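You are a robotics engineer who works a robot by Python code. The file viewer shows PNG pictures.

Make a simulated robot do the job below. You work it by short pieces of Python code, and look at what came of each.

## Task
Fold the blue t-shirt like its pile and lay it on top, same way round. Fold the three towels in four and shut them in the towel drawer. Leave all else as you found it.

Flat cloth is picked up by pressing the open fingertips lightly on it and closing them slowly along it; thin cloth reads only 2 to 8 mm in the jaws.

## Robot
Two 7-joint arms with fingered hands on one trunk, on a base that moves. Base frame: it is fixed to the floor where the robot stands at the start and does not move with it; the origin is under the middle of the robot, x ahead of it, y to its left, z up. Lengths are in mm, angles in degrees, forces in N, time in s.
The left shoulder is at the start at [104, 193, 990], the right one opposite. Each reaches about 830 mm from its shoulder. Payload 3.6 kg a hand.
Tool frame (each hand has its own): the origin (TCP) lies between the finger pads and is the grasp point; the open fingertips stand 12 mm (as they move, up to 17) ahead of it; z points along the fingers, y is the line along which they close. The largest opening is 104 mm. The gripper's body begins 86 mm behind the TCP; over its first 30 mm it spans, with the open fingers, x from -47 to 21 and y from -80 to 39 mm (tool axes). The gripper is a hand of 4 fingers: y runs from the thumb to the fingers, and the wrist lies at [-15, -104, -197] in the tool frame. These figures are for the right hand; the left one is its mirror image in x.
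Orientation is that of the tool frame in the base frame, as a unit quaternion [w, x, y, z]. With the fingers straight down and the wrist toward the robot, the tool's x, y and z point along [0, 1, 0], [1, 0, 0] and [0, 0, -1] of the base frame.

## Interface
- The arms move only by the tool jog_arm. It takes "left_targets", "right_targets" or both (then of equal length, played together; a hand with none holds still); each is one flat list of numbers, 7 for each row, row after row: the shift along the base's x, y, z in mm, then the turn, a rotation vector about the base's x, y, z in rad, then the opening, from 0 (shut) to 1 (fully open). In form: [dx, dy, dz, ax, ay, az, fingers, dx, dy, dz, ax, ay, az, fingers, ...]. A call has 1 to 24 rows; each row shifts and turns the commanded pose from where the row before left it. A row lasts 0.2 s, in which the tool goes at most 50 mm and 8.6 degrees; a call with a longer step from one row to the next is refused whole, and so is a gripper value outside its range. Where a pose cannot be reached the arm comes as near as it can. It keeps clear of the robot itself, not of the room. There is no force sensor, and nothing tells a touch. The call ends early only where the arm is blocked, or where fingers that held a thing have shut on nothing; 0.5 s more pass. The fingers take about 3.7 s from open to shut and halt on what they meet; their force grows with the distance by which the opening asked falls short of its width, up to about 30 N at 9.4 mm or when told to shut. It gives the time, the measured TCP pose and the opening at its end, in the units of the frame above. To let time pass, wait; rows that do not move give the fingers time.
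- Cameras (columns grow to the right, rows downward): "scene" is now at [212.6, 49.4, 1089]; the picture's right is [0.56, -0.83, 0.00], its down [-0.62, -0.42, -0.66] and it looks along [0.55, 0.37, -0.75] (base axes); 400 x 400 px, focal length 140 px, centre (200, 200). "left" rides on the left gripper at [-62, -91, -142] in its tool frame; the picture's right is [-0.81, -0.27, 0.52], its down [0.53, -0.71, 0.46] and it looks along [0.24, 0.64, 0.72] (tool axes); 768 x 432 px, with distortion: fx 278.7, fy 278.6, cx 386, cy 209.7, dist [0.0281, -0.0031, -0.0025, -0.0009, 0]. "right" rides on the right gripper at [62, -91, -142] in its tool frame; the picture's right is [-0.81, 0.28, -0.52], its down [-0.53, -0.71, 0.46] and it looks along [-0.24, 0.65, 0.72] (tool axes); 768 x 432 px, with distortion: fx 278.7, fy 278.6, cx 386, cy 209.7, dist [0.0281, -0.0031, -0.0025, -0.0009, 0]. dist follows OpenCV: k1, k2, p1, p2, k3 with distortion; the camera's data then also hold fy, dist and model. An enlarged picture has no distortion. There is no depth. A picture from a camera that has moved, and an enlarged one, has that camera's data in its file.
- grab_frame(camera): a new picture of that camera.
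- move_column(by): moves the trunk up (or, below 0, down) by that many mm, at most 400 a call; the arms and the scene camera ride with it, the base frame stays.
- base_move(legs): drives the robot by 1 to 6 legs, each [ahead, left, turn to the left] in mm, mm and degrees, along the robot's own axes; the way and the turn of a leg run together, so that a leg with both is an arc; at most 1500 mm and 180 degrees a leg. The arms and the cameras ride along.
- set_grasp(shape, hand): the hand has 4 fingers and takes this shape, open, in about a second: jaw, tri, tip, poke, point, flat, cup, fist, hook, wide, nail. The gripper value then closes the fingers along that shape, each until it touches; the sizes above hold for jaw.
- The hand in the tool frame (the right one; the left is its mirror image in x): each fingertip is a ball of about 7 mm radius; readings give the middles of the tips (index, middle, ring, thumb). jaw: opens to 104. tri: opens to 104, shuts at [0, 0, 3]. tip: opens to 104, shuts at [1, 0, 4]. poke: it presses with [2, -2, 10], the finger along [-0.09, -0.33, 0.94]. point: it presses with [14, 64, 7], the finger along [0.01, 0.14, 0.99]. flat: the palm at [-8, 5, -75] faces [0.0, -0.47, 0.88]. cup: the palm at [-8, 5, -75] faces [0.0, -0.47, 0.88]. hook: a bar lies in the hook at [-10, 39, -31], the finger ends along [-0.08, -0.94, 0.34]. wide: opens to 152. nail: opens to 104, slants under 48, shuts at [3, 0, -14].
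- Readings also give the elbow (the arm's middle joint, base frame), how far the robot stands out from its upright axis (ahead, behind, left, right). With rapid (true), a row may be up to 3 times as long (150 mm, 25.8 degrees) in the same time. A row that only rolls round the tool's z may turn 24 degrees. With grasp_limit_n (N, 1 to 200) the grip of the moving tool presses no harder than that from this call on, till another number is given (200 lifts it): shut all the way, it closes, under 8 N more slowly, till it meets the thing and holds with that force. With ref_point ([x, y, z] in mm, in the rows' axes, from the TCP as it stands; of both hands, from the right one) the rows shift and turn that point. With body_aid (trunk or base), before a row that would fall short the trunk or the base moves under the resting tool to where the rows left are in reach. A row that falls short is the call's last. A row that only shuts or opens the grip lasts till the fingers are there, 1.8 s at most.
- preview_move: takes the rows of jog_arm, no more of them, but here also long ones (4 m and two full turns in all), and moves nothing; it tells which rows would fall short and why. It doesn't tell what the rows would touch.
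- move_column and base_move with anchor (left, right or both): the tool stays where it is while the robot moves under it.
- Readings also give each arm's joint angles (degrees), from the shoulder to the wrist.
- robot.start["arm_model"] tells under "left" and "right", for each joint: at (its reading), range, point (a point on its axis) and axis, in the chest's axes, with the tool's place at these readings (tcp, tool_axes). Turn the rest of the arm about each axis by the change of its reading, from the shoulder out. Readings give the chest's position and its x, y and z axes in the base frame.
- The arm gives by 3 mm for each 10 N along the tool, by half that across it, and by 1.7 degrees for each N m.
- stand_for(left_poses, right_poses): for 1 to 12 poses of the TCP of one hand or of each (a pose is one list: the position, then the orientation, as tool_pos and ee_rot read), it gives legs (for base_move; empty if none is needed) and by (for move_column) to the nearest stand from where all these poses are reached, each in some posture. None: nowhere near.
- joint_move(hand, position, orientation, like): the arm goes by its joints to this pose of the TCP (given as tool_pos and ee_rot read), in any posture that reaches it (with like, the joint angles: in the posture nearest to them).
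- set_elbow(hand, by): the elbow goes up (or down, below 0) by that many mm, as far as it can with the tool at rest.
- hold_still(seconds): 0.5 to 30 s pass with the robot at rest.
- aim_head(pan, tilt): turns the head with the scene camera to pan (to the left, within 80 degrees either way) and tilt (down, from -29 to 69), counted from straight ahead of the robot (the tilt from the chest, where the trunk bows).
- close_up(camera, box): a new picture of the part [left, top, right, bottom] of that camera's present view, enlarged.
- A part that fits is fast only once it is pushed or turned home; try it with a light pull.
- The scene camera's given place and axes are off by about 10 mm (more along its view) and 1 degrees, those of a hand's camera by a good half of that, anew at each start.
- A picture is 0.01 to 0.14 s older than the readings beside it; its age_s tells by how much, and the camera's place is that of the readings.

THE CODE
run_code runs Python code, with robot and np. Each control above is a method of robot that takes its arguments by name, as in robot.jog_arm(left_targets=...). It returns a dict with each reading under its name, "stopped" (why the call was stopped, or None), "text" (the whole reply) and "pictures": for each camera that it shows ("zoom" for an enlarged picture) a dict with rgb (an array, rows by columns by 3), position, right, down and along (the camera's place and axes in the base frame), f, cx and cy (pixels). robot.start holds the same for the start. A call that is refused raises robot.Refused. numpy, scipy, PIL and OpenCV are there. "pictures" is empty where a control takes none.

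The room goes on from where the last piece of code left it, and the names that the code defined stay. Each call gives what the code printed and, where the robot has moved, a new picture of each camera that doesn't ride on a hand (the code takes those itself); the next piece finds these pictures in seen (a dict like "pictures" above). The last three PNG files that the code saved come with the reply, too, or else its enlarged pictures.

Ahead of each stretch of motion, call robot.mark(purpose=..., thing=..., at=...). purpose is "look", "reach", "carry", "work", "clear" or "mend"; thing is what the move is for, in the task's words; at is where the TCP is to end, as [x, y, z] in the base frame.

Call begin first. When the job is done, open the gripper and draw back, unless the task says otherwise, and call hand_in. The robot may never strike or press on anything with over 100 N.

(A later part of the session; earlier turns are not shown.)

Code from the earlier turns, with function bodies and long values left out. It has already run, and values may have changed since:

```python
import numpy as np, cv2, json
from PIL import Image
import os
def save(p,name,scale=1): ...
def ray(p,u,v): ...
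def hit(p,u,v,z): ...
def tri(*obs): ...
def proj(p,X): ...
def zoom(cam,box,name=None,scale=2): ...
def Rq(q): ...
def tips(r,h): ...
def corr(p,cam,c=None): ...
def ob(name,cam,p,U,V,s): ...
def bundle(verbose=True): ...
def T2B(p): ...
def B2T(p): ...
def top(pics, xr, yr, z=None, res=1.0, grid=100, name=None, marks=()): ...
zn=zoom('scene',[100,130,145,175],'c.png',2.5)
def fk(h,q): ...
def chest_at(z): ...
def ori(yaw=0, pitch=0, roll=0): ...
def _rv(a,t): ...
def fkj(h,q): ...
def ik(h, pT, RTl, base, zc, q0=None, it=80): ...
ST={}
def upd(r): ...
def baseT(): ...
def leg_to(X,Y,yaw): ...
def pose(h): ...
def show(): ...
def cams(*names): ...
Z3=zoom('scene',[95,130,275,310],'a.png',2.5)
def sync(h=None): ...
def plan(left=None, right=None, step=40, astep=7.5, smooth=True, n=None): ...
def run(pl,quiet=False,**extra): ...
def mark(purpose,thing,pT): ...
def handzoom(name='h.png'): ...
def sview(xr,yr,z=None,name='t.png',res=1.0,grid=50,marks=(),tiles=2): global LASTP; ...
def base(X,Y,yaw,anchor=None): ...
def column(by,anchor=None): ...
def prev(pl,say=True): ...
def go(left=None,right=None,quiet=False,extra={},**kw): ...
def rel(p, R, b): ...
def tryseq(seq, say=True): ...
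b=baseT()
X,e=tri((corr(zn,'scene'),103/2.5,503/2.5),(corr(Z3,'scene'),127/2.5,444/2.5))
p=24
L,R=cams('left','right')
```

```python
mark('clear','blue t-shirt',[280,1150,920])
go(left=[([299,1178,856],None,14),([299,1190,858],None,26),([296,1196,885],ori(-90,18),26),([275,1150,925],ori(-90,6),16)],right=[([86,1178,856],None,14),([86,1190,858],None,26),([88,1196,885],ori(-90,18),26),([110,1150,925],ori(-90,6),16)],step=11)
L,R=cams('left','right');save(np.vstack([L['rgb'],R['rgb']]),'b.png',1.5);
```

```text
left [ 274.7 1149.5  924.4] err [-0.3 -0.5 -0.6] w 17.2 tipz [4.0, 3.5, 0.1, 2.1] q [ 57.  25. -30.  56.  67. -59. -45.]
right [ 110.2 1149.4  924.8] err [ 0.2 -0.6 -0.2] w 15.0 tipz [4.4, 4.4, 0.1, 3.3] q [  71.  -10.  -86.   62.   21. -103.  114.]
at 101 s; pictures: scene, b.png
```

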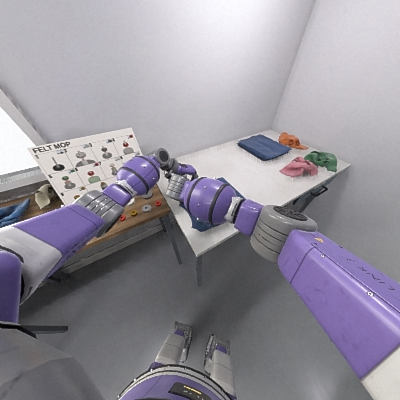

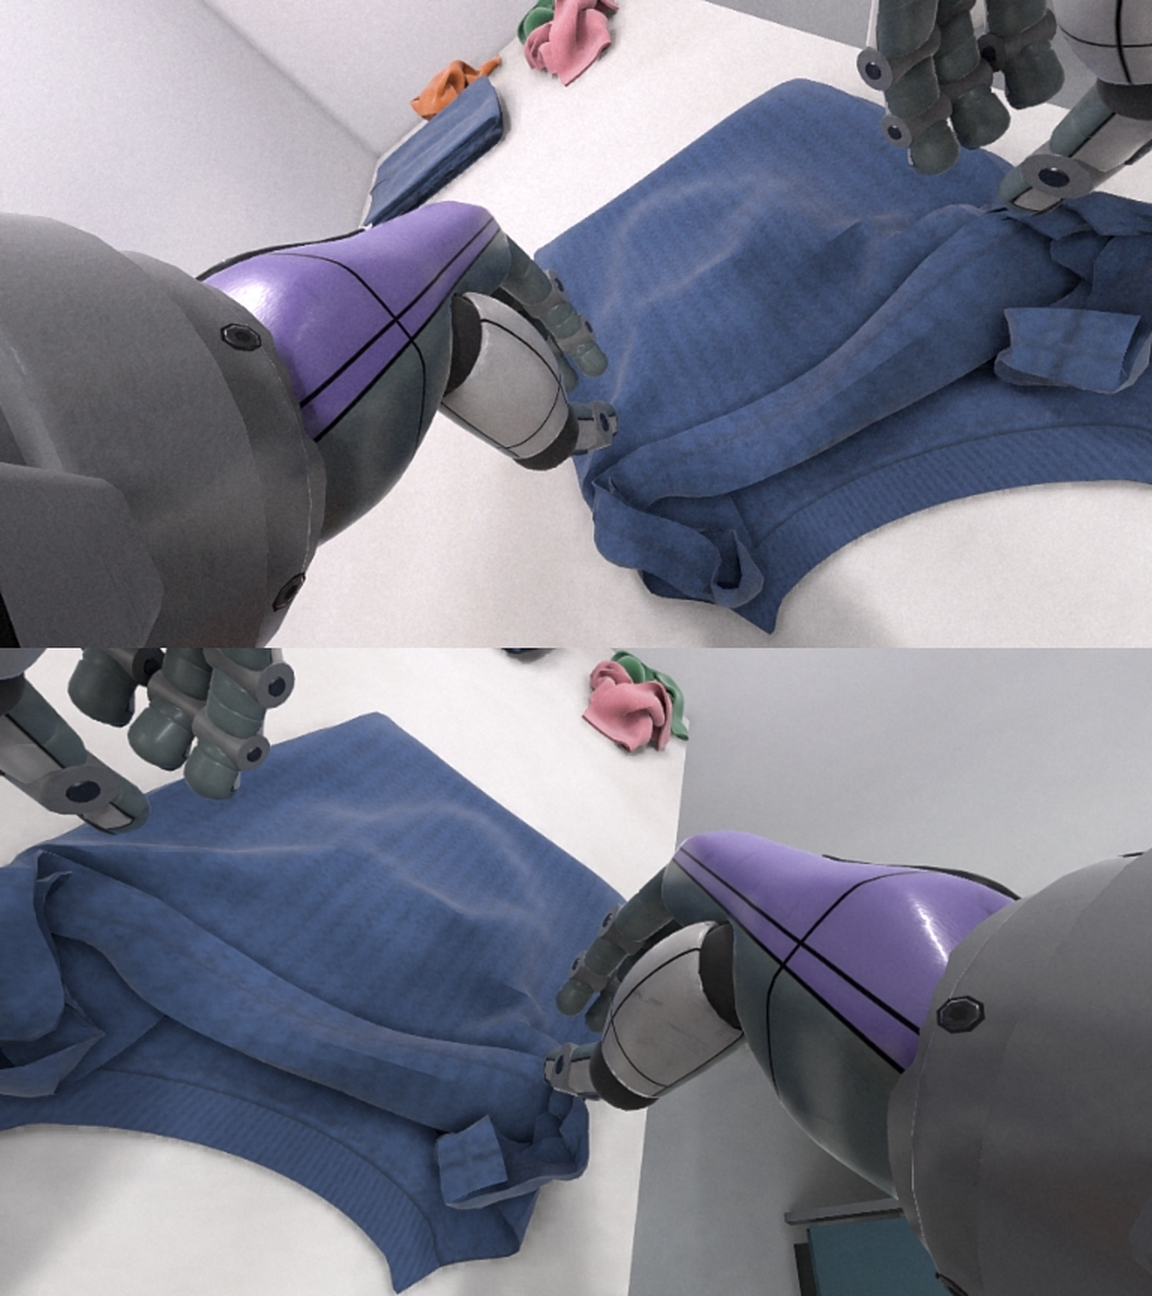

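```python
ims=[]
for z in(838,852):
  for p,c in((L,'left'),(R,'right')):
    top([corr(p,c)],(30,360),(1030,1260),z=z,res=0.6,grid=20,name='tmp.png');ims.append(np.array(Image.open('tmp.png')))
os.remove('tmp.png');save(np.hstack(ims),'a.png')
```

```text
at 101 s; pictures: a.png
```

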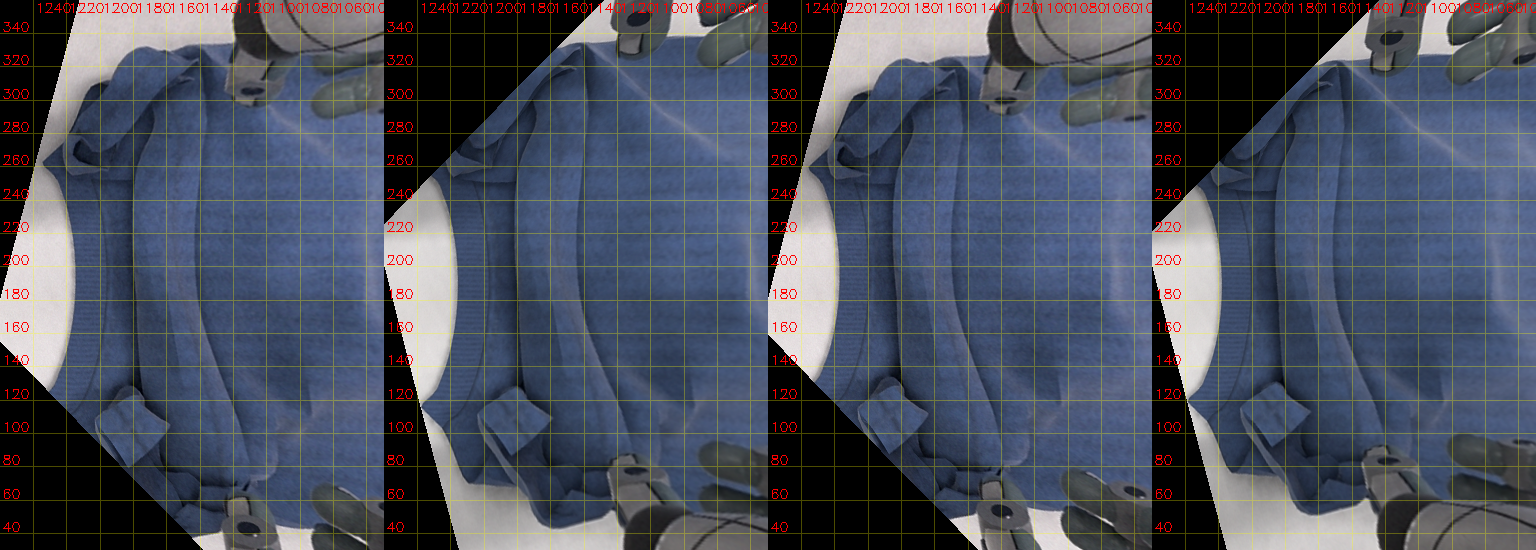

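```python
mark('mend','blue t-shirt',[270,1147,845])
o=ori(-90,2)
go(left=[([270,1105,885],o,16),([270,1103,845],o,16)],right=[([112,1095,885],o,16),([112,1093,842],o,16)],step=22)
go(left=[([270,1145,845],o,100)],right=[([112,1135,842],o,100)],n=18)
L,R=cams('left','right');save(np.vstack([L['rgb'],R['rgb']]),'b.png',1.5);
```

```text
6 rows left hand would fall short: row 5, 6 (row 5: the arm is stretched; short by 7.0 mm and 0.0 degrees; the last pose is in reach with the trunk moved by -100.0 mm; with body_aid the robot looks for a place from which the rows are in reach)
Traceback (most recent call last):
  File "code51", line 4, in <module>
    go(left=[([270,1105,885],o,16),([270,1103,845],o,16)],right=[([112,1095,885],o,16),([112,1093,842],o,16)],step=22)
    ~~^^^^^^^^^^^^^^^^^^^^^^^^^^^^^^^^^^^^^^^^^^^^^^^^^^^^^^^^^^^^^^^^^^^^^^^^^^^^^^^^^^^^^^^^^^^^^^^^^^^^^^^^^^^^^^^^
  File "code31", line 14, in go
    if not prev(pl,False): raise RuntimeError('preview not clean; nothing moved')
                           ^^^^^^^^^^^^^^^^^^^^^^^^^^^^^^^^^^^^^^^^^^^^^^^^^^^^^^
RuntimeError: preview not clean; nothing moved
at 101 s; pictures: scene
```

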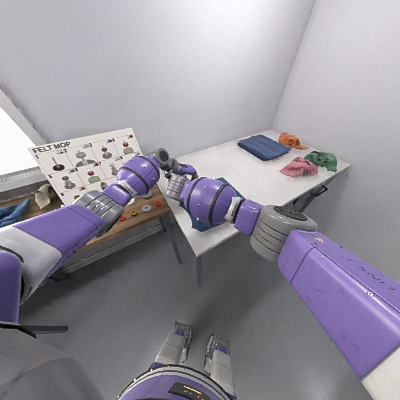

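```python
column(-85,'both')
go(left=[([270,1105,885],o,16),([270,1103,845],o,16)],right=[([112,1095,885],o,16),([112,1093,842],o,16)],step=22)
go(left=[([270,1145,845],o,100)],right=[([112,1135,842],o,100)],n=18)
L,R=cams('left','right');save(np.vstack([L['rgb'],R['rgb']]),'b.png',1.5);
```

```text
(np.float64(1215.0), np.float64(45.91718497630482), np.float64(24.69577001003557))
left [ 275.4 1149.8  926.6] y [-0.   -0.99  0.11] z [ 0.   -0.11 -0.99] w 16.2 q [ 67.  34. -26.  83.  65. -71. -27.] el [ 147. 1513. 1030.]
right [ 109.7 1149.5  926.3] y [-0.   -0.99  0.11] z [ 0.   -0.11 -0.99] w 15.0 q [ 102.   -6.  -93.   83.   44. -115.  128.] el [-132. 1095. 1136.]
base [-292.  1447.6  -45.4] chest z 1215.0 t 103.0
left [ 269.5 1102.7  843.9] err [-0.5 -0.3 -1.1] w 16.2 tipz [4.0, 3.5, 0.1, 3.1] q [ 70.  24. -32.  65.  59. -64. -32.]
right [ 112.7 1092.8  841.8] err [ 0.7 -0.2 -0.2] w 15.0 tipz [4.4, 4.4, 0.1, 3.3] q [  96.   -1.  -97.   73.   40. -100.  122.]
left [ 269.5 1145.2  843.4] err [-0.5  0.2 -1.6] w 97.8 tipz [5.0, 3.5, -0.1, 1.8] q [ 64.  30. -30.  74.  61. -66. -30.]
right [ 112.1 1134.9  840.6] err [ 0.1 -0.1 -1.4] w 93.2 tipz [2.0, 4.1, 1.2, 1.1] q [  94.   -4.  -96.   75.   40. -104.  126.]
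at 110 s; pictures: scene, b.png
```

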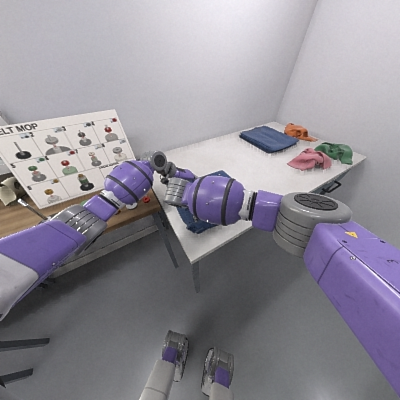

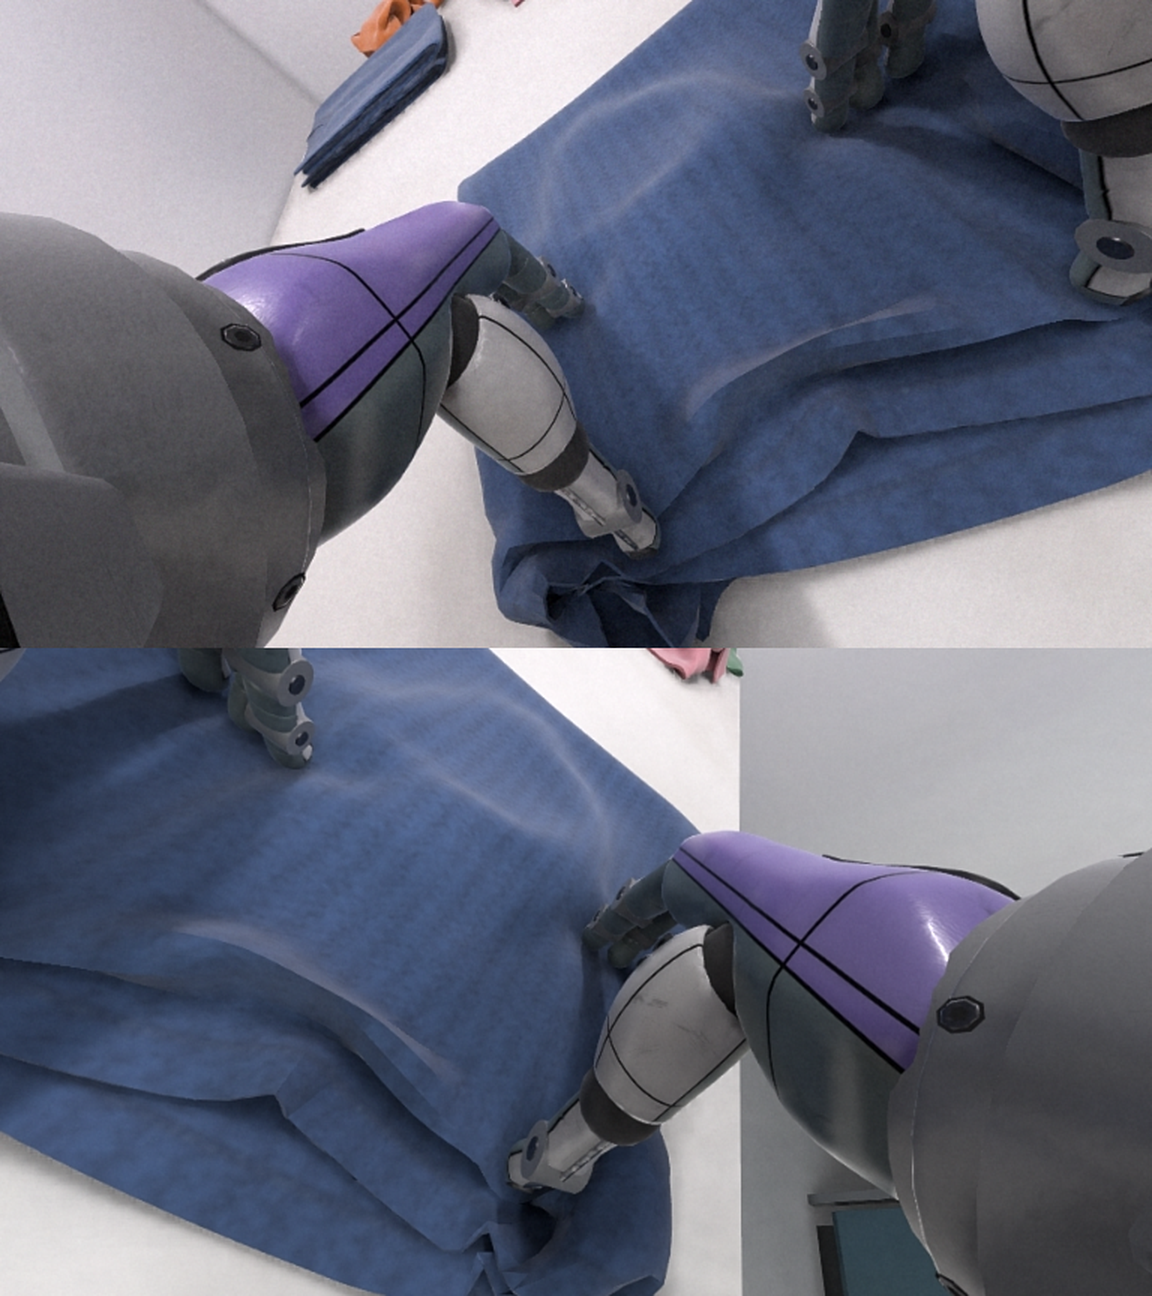

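```python
mark('reach','blue t-shirt',[295,960,930])
go(left=[([270,1147,875],None,95),([292,1150,940],ori(-90,4),62)],right=[([112,1137,875],None,95),([92,1150,940],ori(-90,4),62)],n=8)
b=baseT();base(b[0],1270,-45)
L,R=cams('left','right');save(np.vstack([L['rgb'],R['rgb']]),'b.png',1.5);sview((-50,450),(800,1350),z=830);zoom('scene',[110,170,250,310],'z.png',2.5);
```

```text
left [ 291.7 1150.   938.4] err [-0.3  0.  -1.6] w 61.5 tipz [4.5, 3.5, 0.2, 3.2] q [ 72.  34. -27.  78.  65. -75. -28.]
right [  91.6 1149.6  938.3] err [-0.4 -0.4 -1.7] w 63.5 tipz [4.0, 3.9, -0.4, 2.4] q [ 105.   -2.  -94.   90.   51. -115.  131.]
left [295.2 977.9 938.1] y [ 0.01 -1.    0.07] z [ 0.   -0.07 -1.  ] w 62.2 q [ 72.  34. -27.  78.  65. -75. -28.] el [ 156. 1327. 1044.]
right [ 95.4 976.3 938.2] y [ 0.01 -1.    0.07] z [-0.   -0.07 -1.  ] w 62.2 q [ 105.   -2.  -94.   90.   51. -115.  131.] el [-135.  901. 1153.]
base [-287.4 1268.9  -45.2] chest z 1214.2 t 114.9
at 115 s; pictures: scene, b.png, t.png, z.png
```

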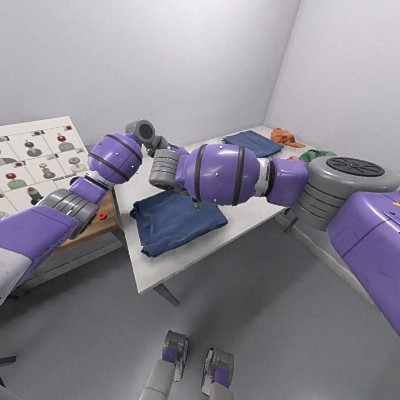

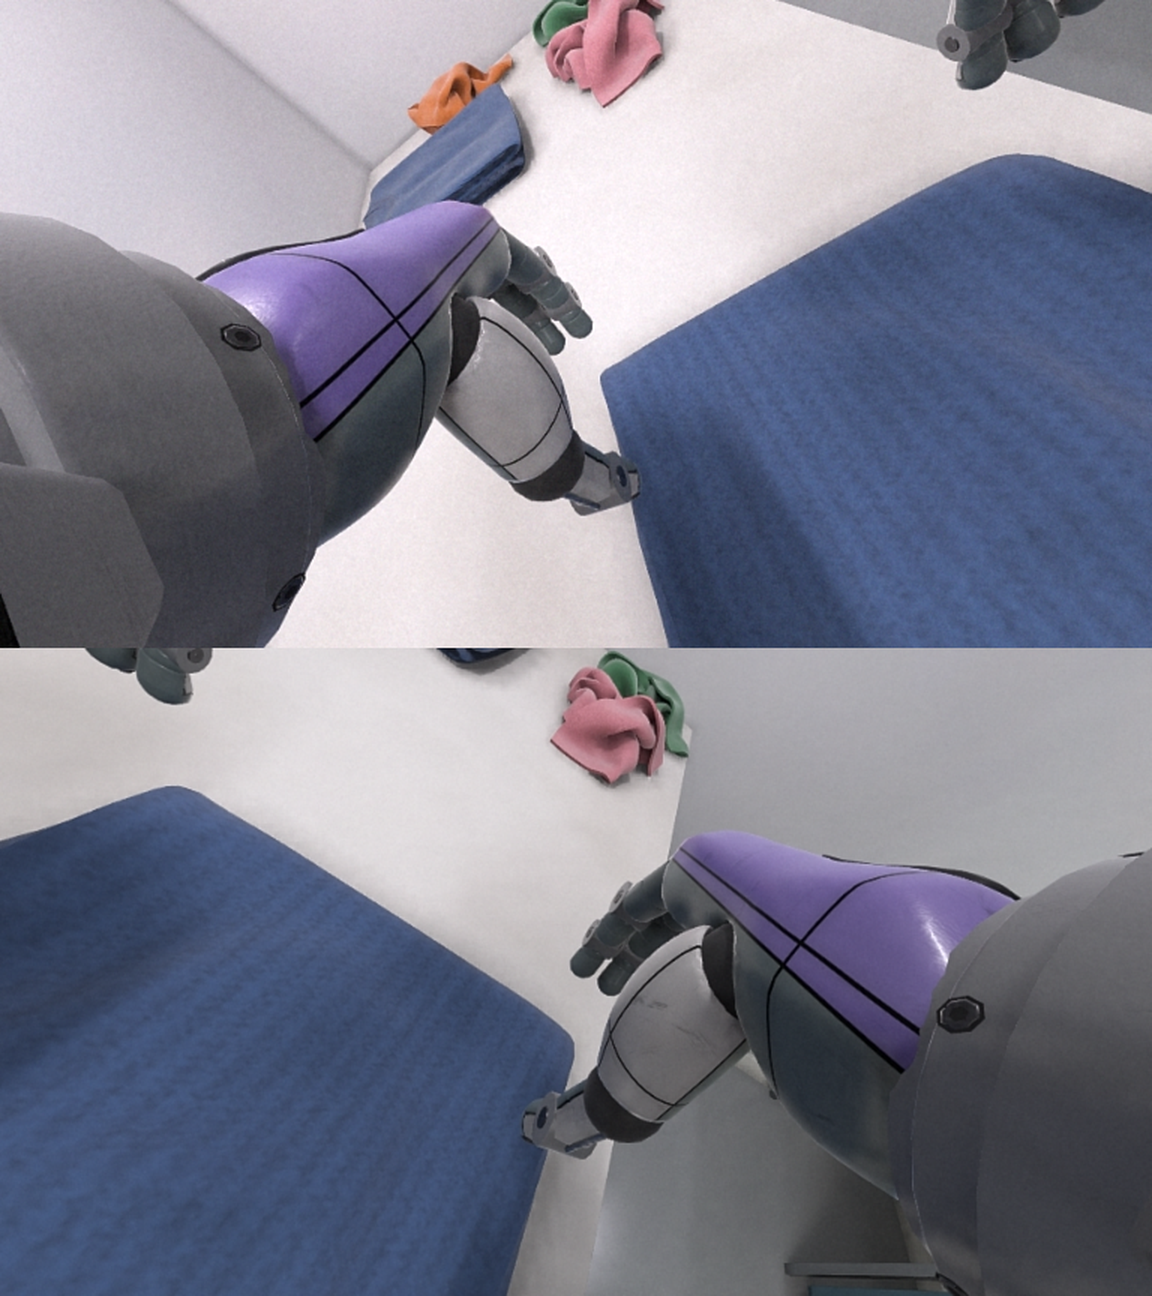

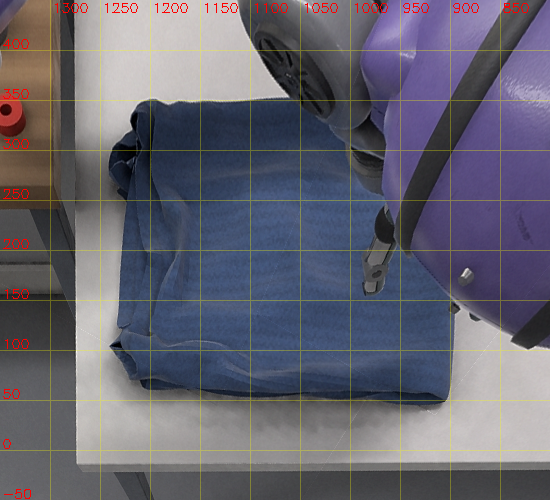

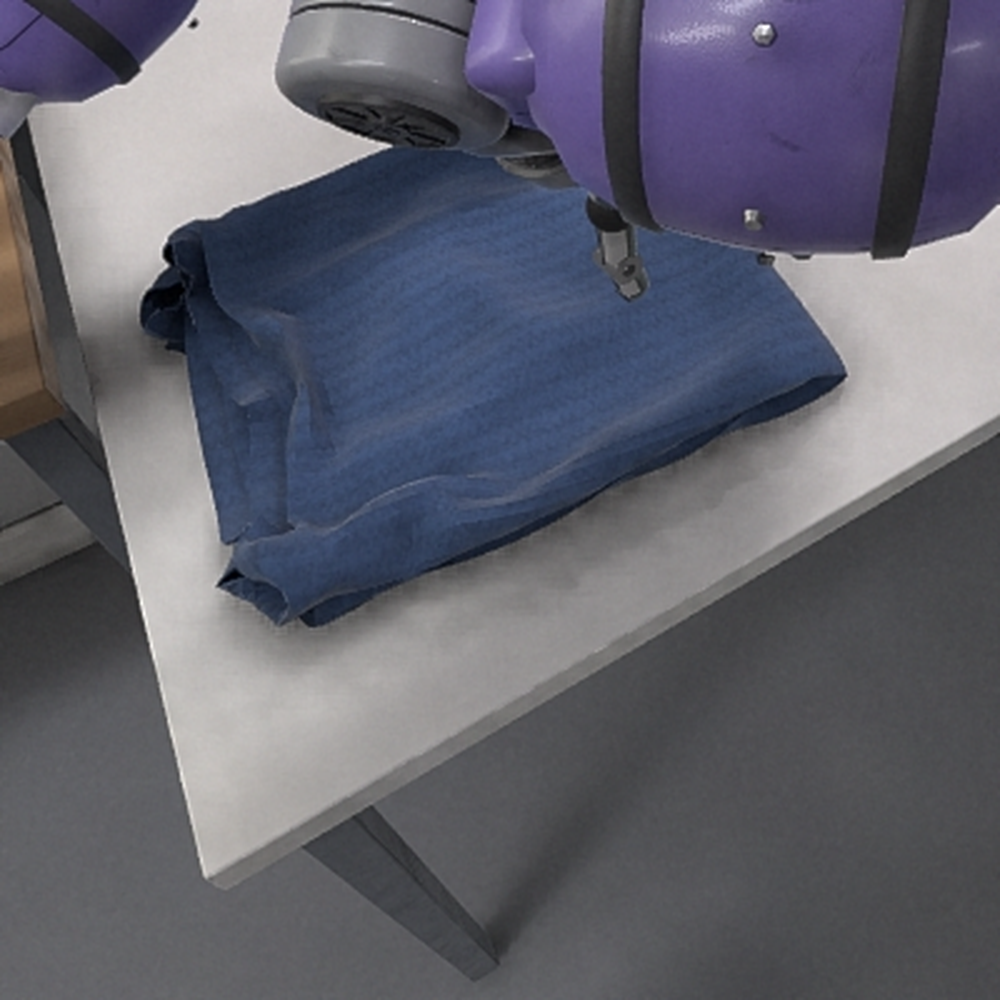

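```python
def tops(lst,xr,yr,res,name='a.png',grid=20,marks=()):
    ims=[]
    for p,c,z in lst:
        top([corr(p,c)],xr,yr,z=z,res=res,grid=grid,name='tmp.png',marks=marks);ims.append(np.array(Image.open('tmp.png')))
    os.remove('tmp.png');save(np.hstack(ims),name)
tops([(L,'left',828),(R,'right',828),(L,'left',840),(R,'right',840)],(20,370),(850,1020),0.5)
b=baseT();bp=(-140,375,0)
tryseq([(b,([300,918,830],ori(-90,-8)),([85,918,830],ori(-90,-8))),(b,([300,1000,1000],ori(-90,20)),([85,1000,1000],ori(-90,20))),(b,([300,1000,1110],ori(-90,40)),([85,1000,1110],ori(-90,40)))])
for zc in (1300,1214):
  for n,h,p,o in [('farL','left',[670,480,1180],ori(0,60)),('farR','right',[670,265,1180],ori(0,60)),('farL2','left',[640,480,1180],ori(0,60)),('midL','left',[480,480,1000],ori(0,55)),('endL','left',[345,480,880],ori(0,45)),('endR','right',[345,265,880],ori(0,45))]:
    print(zc,n,*ik(h,p,o,bp,zc,[50,30,-20,70,20,-40,20]))
```

```text
right hand would fall short: row 3 (row 3: the arm would meet the robot's body; short by 60.0 mm and 11.0 degrees; no clear posture reaches the last pose from here; it does with the base 0.0 mm ahead and 100.0 to the left; it does with the tool turned by [14.0, 6.0, 0.0] degrees about the base axes; with body_aid the robot looks for a place from which the rows are in reach)
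1300 farL 0.0 [ 72.   0. -22.  41. -61. -15.  79.] [ 165.  558. 1167.]
1300 farR 0.0 [ 72.   0. -20.  42. -61. -14.  76.] [ 164.  192. 1165.]
1300 farL2 0.0 [ 67.   8. -34.  58. -42. -25.  70.] [ 150.  596. 1140.]
1300 midL 0.0 [ 29.  11. -27.  89. -59. -27.  74.] [  -4.  616. 1009.]
1300 endL 0.0 [  5.  11. -25.  98. -69. -26.  79.] [-128.  616.  986.]
1300 endR 0.0 [  4.  10. -23.  98. -69. -24.  78.] [-132.  138.  986.]
1214 farL 0.0 [ 87.  13. -38.  69. -20. -36.  56.] [ 208.  621. 1084.]
1214 farR 0.0 [ 87.  14. -38.  69. -20. -35.  55.] [ 207.  127. 1083.]
1214 farL2 0.0 [ 83.  16. -37.  80. -19. -41.  52.] [ 196.  634. 1064.]
1214 midL 0.0 [ 42.  18. -30. 112. -36. -44.  53.] [ 37. 651. 926.]
1214 endL 0.0 [ 14.  18. -28. 122. -49. -40.  58.] [-109.  651.  905.]
1214 endR 0.0 [ 13.  18. -27. 123. -48. -39.  57.] [-111.   98.  906.]
at 115 s; pictures: scene, a.png
```

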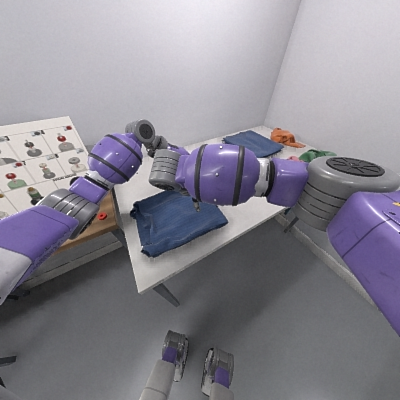

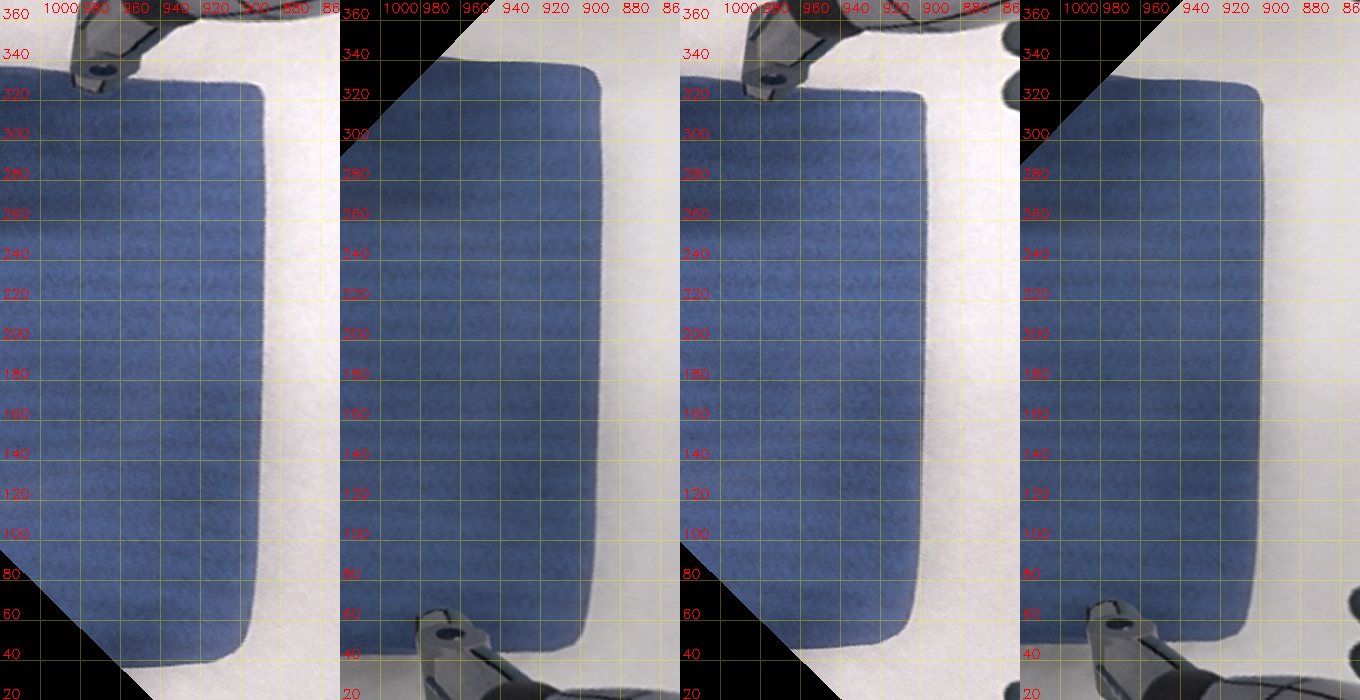

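```python
mark('reach','blue t-shirt',[295,913,833])
o=ori(-90,-8)
go(left=[([295,915,872],o,50),([295,912,833],o,50)],right=[([80,919,872],o,50),([80,916,833],o,50)],step=20)
for h in('left','right'): print(B2T(tips(ST,h)).round(1))
handzoom('h0.png')
go(left=[(None,None,0)],right=[(None,None,0)],n=12)
print(ST['left_fingertips'],ST['right_fingertips'])
handzoom();
```

```text
left [294.6 911.8 835. ] err [-0.4 -0.2  2. ] w 50.2 tipz [3.3, 4.3, 0.4, 3.3] q [ 84.  15. -37.  39.  56. -66. -39.]
right [ 79.9 915.4 836.2] err [-0.1 -0.6  3.2] w 50.5 tipz [4.4, 4.0, 0.4, 2.8] q [ 101.    9. -102.   84.   54.  -92.  127.]
[[289.2 880.9 827.5]
 [305.9 880.2 826.4]
 [321.8 878.7 830.1]
 [294.5 944.4 836.1]]
[[ 85.5 885.8 827.7]
 [ 68.6 883.6 827.8]
 [ 52.8 882.9 831.4]
 [ 79.8 949.9 838.1]]
left [294.  911.9 834.7] err [-1.  -0.1  1.7] w 10.0 tipz [4.0, 2.9, 1.4, -0.6] q [ 83.  15. -37.  40.  56. -66. -39.]
right [ 81.1 916.1 836.5] err [1.1 0.1 3.5] w 9.8 tipz [3.6, 3.3, 0.2, -0.7] q [ 101.    9. -102.   84.   54.  -92.  127.]
[[0.3, 14.5, 4.0], [11.6, 12.4, 2.9], [27.3, 9.9, 1.4], [-0.4, -3.5, -0.6]] [[1.9, 14.2, 3.6], [-10.9, 12.6, 3.3], [-27.0, 8.2, 0.2], [0.4, -3.1, -0.7]]
at 121 s; pictures: scene, h0.png, h.png
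```

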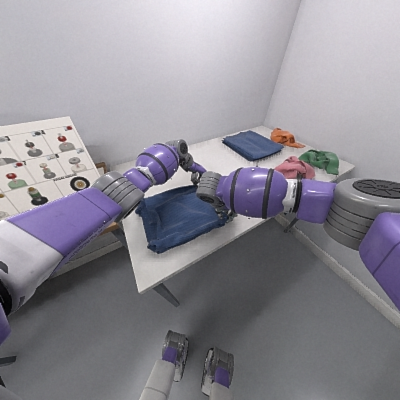

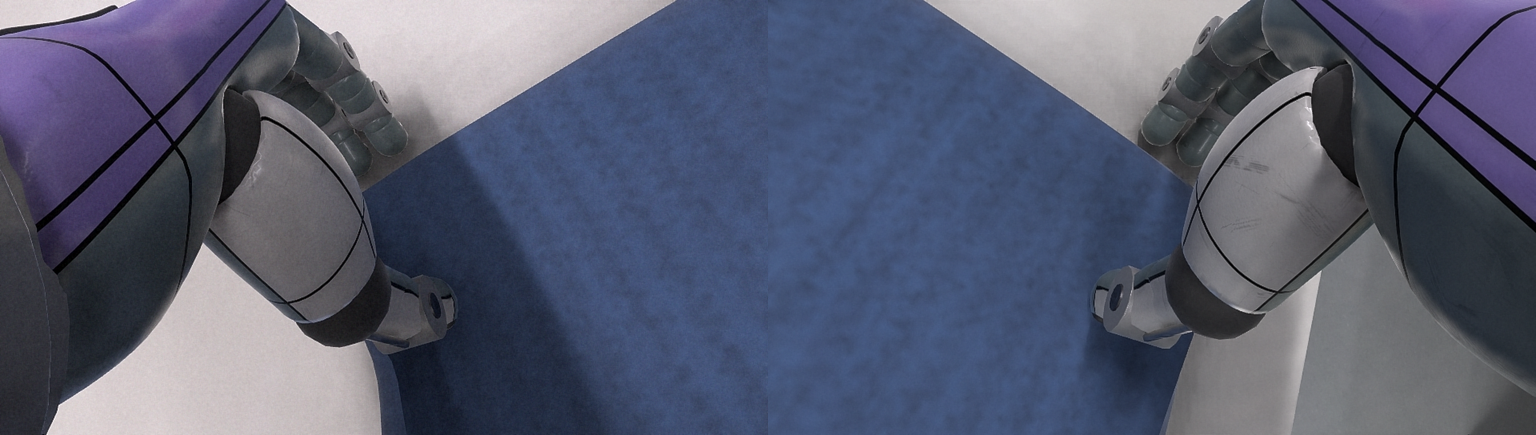

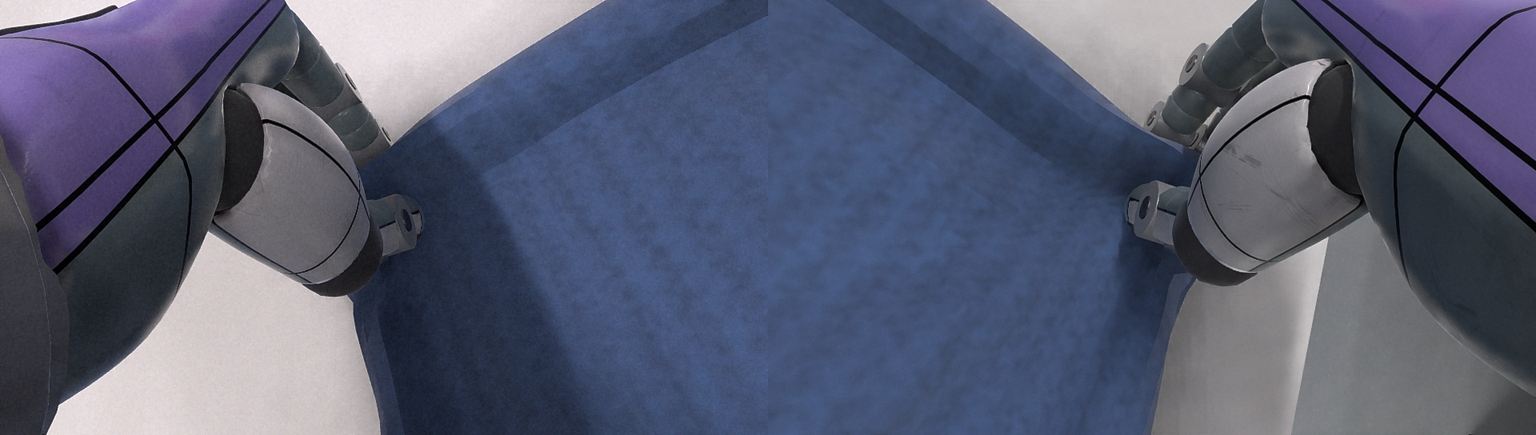

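```python
mark('carry','blue t-shirt',[345,480,880])
go(left=[([295,918,875],ori(-90,-2)),([295,935,960],ori(-90,14))],right=[([80,921,875],ori(-90,-2)),([80,937,960],ori(-90,14))],step=25)
column(90)
L,R=cams('left','right');save(np.vstack([L['rgb'],R['rgb']]),'b.png',1.5);zoom('scene',[110,140,270,300],'z.png',2.5);
```

```text
left [294.9 935.1 960.3] err [-0.1  0.1  0.3] w 5.8 tipz [5.2, 3.7, 1.4, 0.0] q [ 72.  30. -24.  76.  67. -68. -32.]
right [ 79.6 936.8 960.8] err [-0.4 -0.2  0.8] w 5.2 tipz [5.4, 4.0, -0.6, -0.2] q [ 117.   -2. -107.   94.   59. -112.  138.]
(np.float64(1307.6), np.float64(-8.184556595331383), np.float64(9.398492230280251))
left [ 294.7  935.4 1046.8] y [ 0.   -0.97  0.24] z [-0.   -0.24 -0.97] w 5.2 q [ 65.  21. -21.  55.  64. -67. -44.] el [ 112. 1289. 1160.]
right [  79.7  937.2 1048.3] y [-0.   -0.97  0.24] z [-0.   -0.24 -0.97] w 5.2 q [  89.   -0.  -94.   82.   38. -115.  121.] el [-176.  930. 1247.]
base [-287.3 1268.5  -45.2] chest z 1307.6 t 124.5
at 126 s; pictures: scene, b.png, z.png
```

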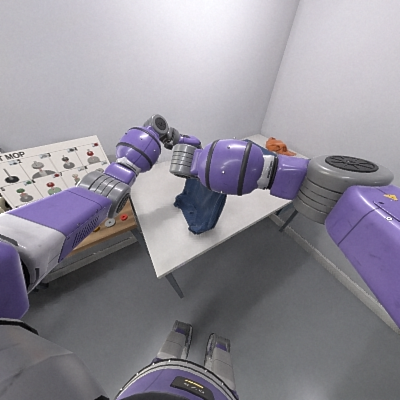

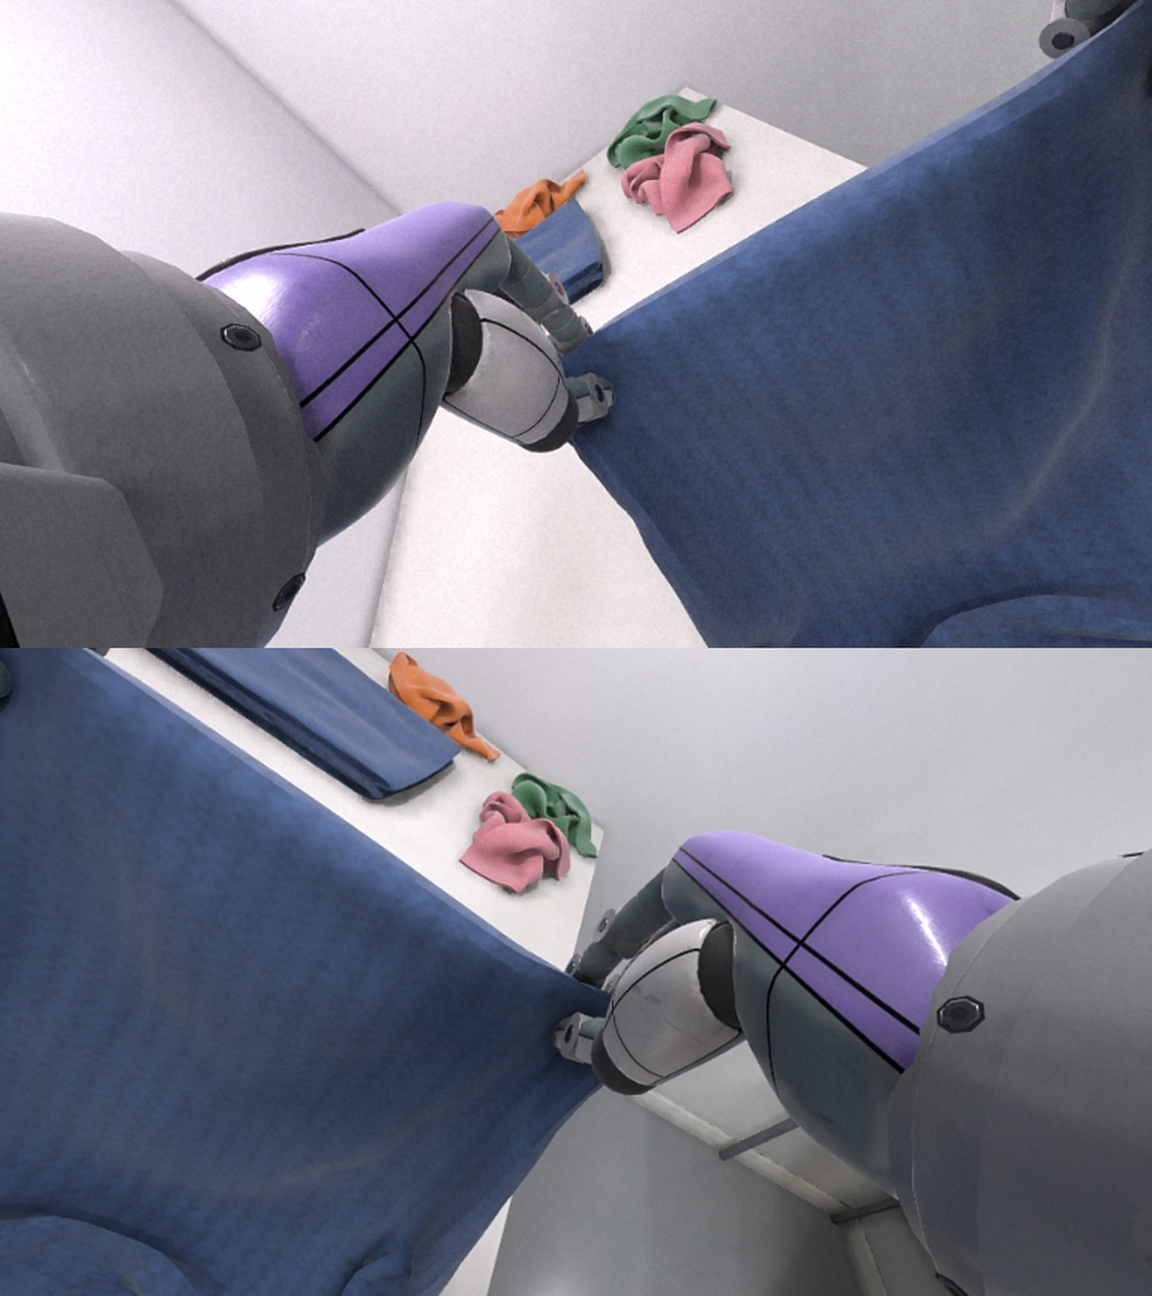

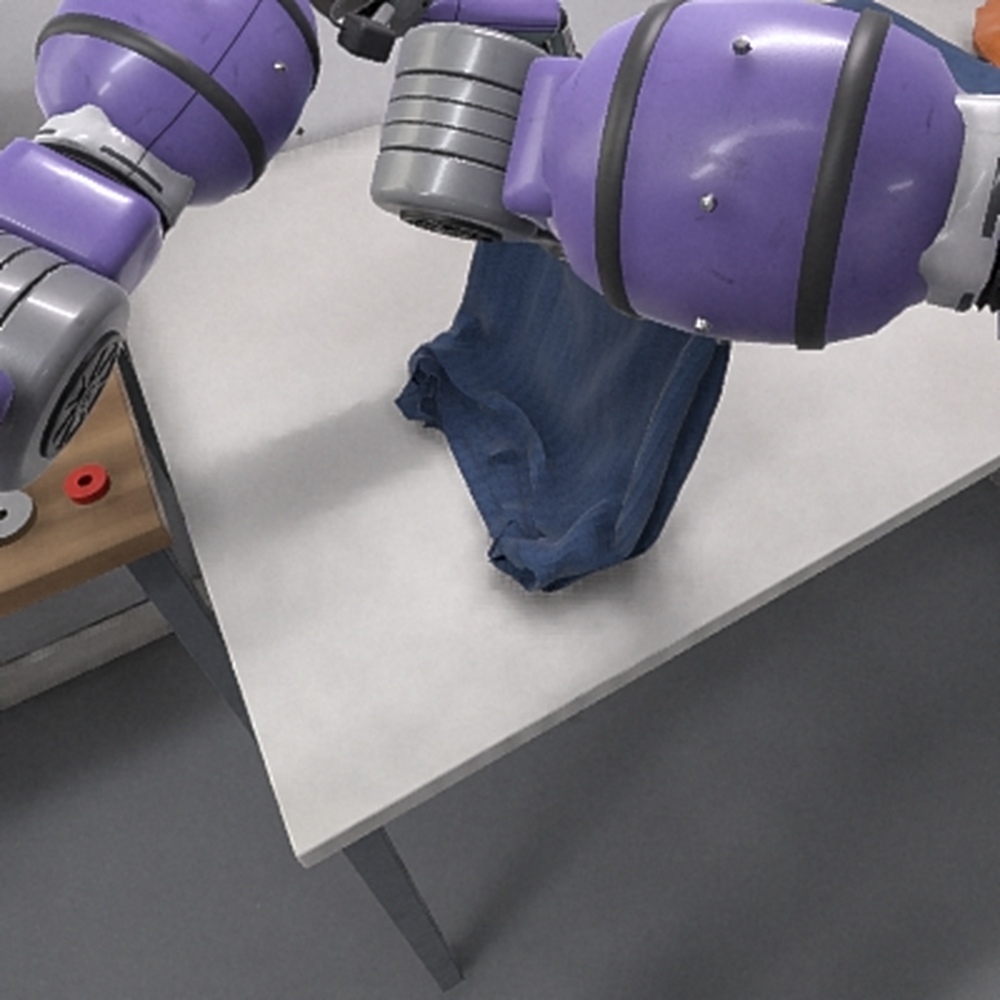

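```python
def pair(M,yaw,pitch,d,w=None):
    n=np.array([-np.sin(np.radians(yaw)),np.cos(np.radians(yaw)),0]);M=np.array(M,float)
    return (M+n*d/2,ori(yaw,pitch),w),(M-n*d/2,ori(yaw,pitch),w)
def go2(ws,**kw): return go(left=[w[0] for w in ws],right=[w[1] for w in ws],**kw)
def prev2(ws,**kw): return prev(plan(left=[w[0] for w in ws],right=[w[1] for w in ws],**kw))
D=216
ws=[pair([195,905,1120],-84,26,D),pair([195,865,1185],-68,40,D),pair([185,825,1220],-55,50,D),pair([172,808,1235],-45,55,D)]
go2(ws,step=30,astep=5)
show()
zoom('scene',[90,100,310,320],'z.png',2.5);
```

```text
left [ 248.2  884.3 1238.5] err [-0.1 -0.1  3.5] w 5.0 tipz [5.2, 4.4, 1.4, -0.1] q [ 48.   7. -19. 101. -15. -50.  27.]
right [  95.7  731.5 1236.3] err [ 0.1 -0.1  1.3] w 4.5 tipz [4.7, 4.0, -0.6, 0.1] q [ 112.   36. -115.  101.   -4.  -65.  112.]
left [ 248.2  884.3 1238.5] y [ 0.4  -0.4   0.82] z [ 0.58 -0.58 -0.57] w 5.0 q [ 48.   7. -19. 101. -15. -50.  27.] el [  28. 1263. 1082.]
right [  95.7  731.5 1236.3] y [ 0.41 -0.4   0.82] z [ 0.58 -0.58 -0.57] w 4.5 q [ 112.   36. -115.  101.   -4.  -65.  112.] el [-342.  824. 1355.]
base [-287.3 1268.5  -45.2] chest z 1308.2 t 129.0
at 130 s; pictures: scene, z.png
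```

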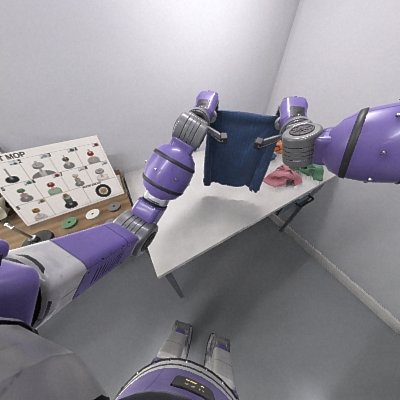

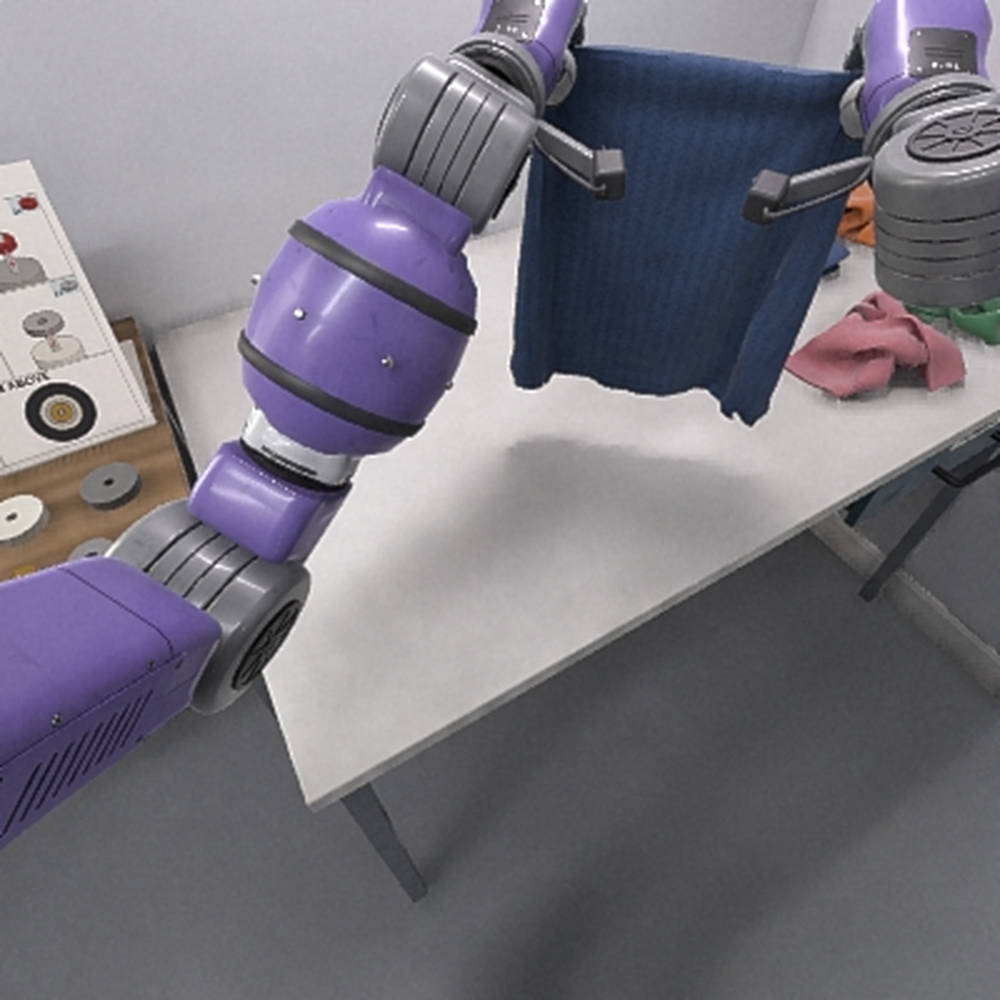

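```python
r=upd(robot.set_elbow(hand='right',by=-265));show();print(ST['stands out'])
S=cams('scene')[0]
zq=zoom('scene',[195,150,275,200],'z.png',2.5)
L,R=cams('left','right');save(np.vstack([L['rgb'],R['rgb']]),'b.png',1.5)
```

```text
left [ 248.6  883.8 1238.1] y [ 0.4  -0.41  0.82] z [ 0.58 -0.58 -0.57] w 5.0 q [ 49.   7. -19. 101. -15. -50.  27.] el [  29. 1263. 1081.]
right [  95.7  731.1 1236.4] y [ 0.41 -0.4   0.82] z [ 0.58 -0.58 -0.57] w 4.5 q [ 51.  14. -27. 101. -15. -52.  37.] el [-303.  919. 1096.]
base [-287.3 1268.5  -45.2] chest z 1307.9 t 134.3
[680.0, 260.0, 280.0, 330.0]
at 137 s; pictures: scene, z.png, b.png
```

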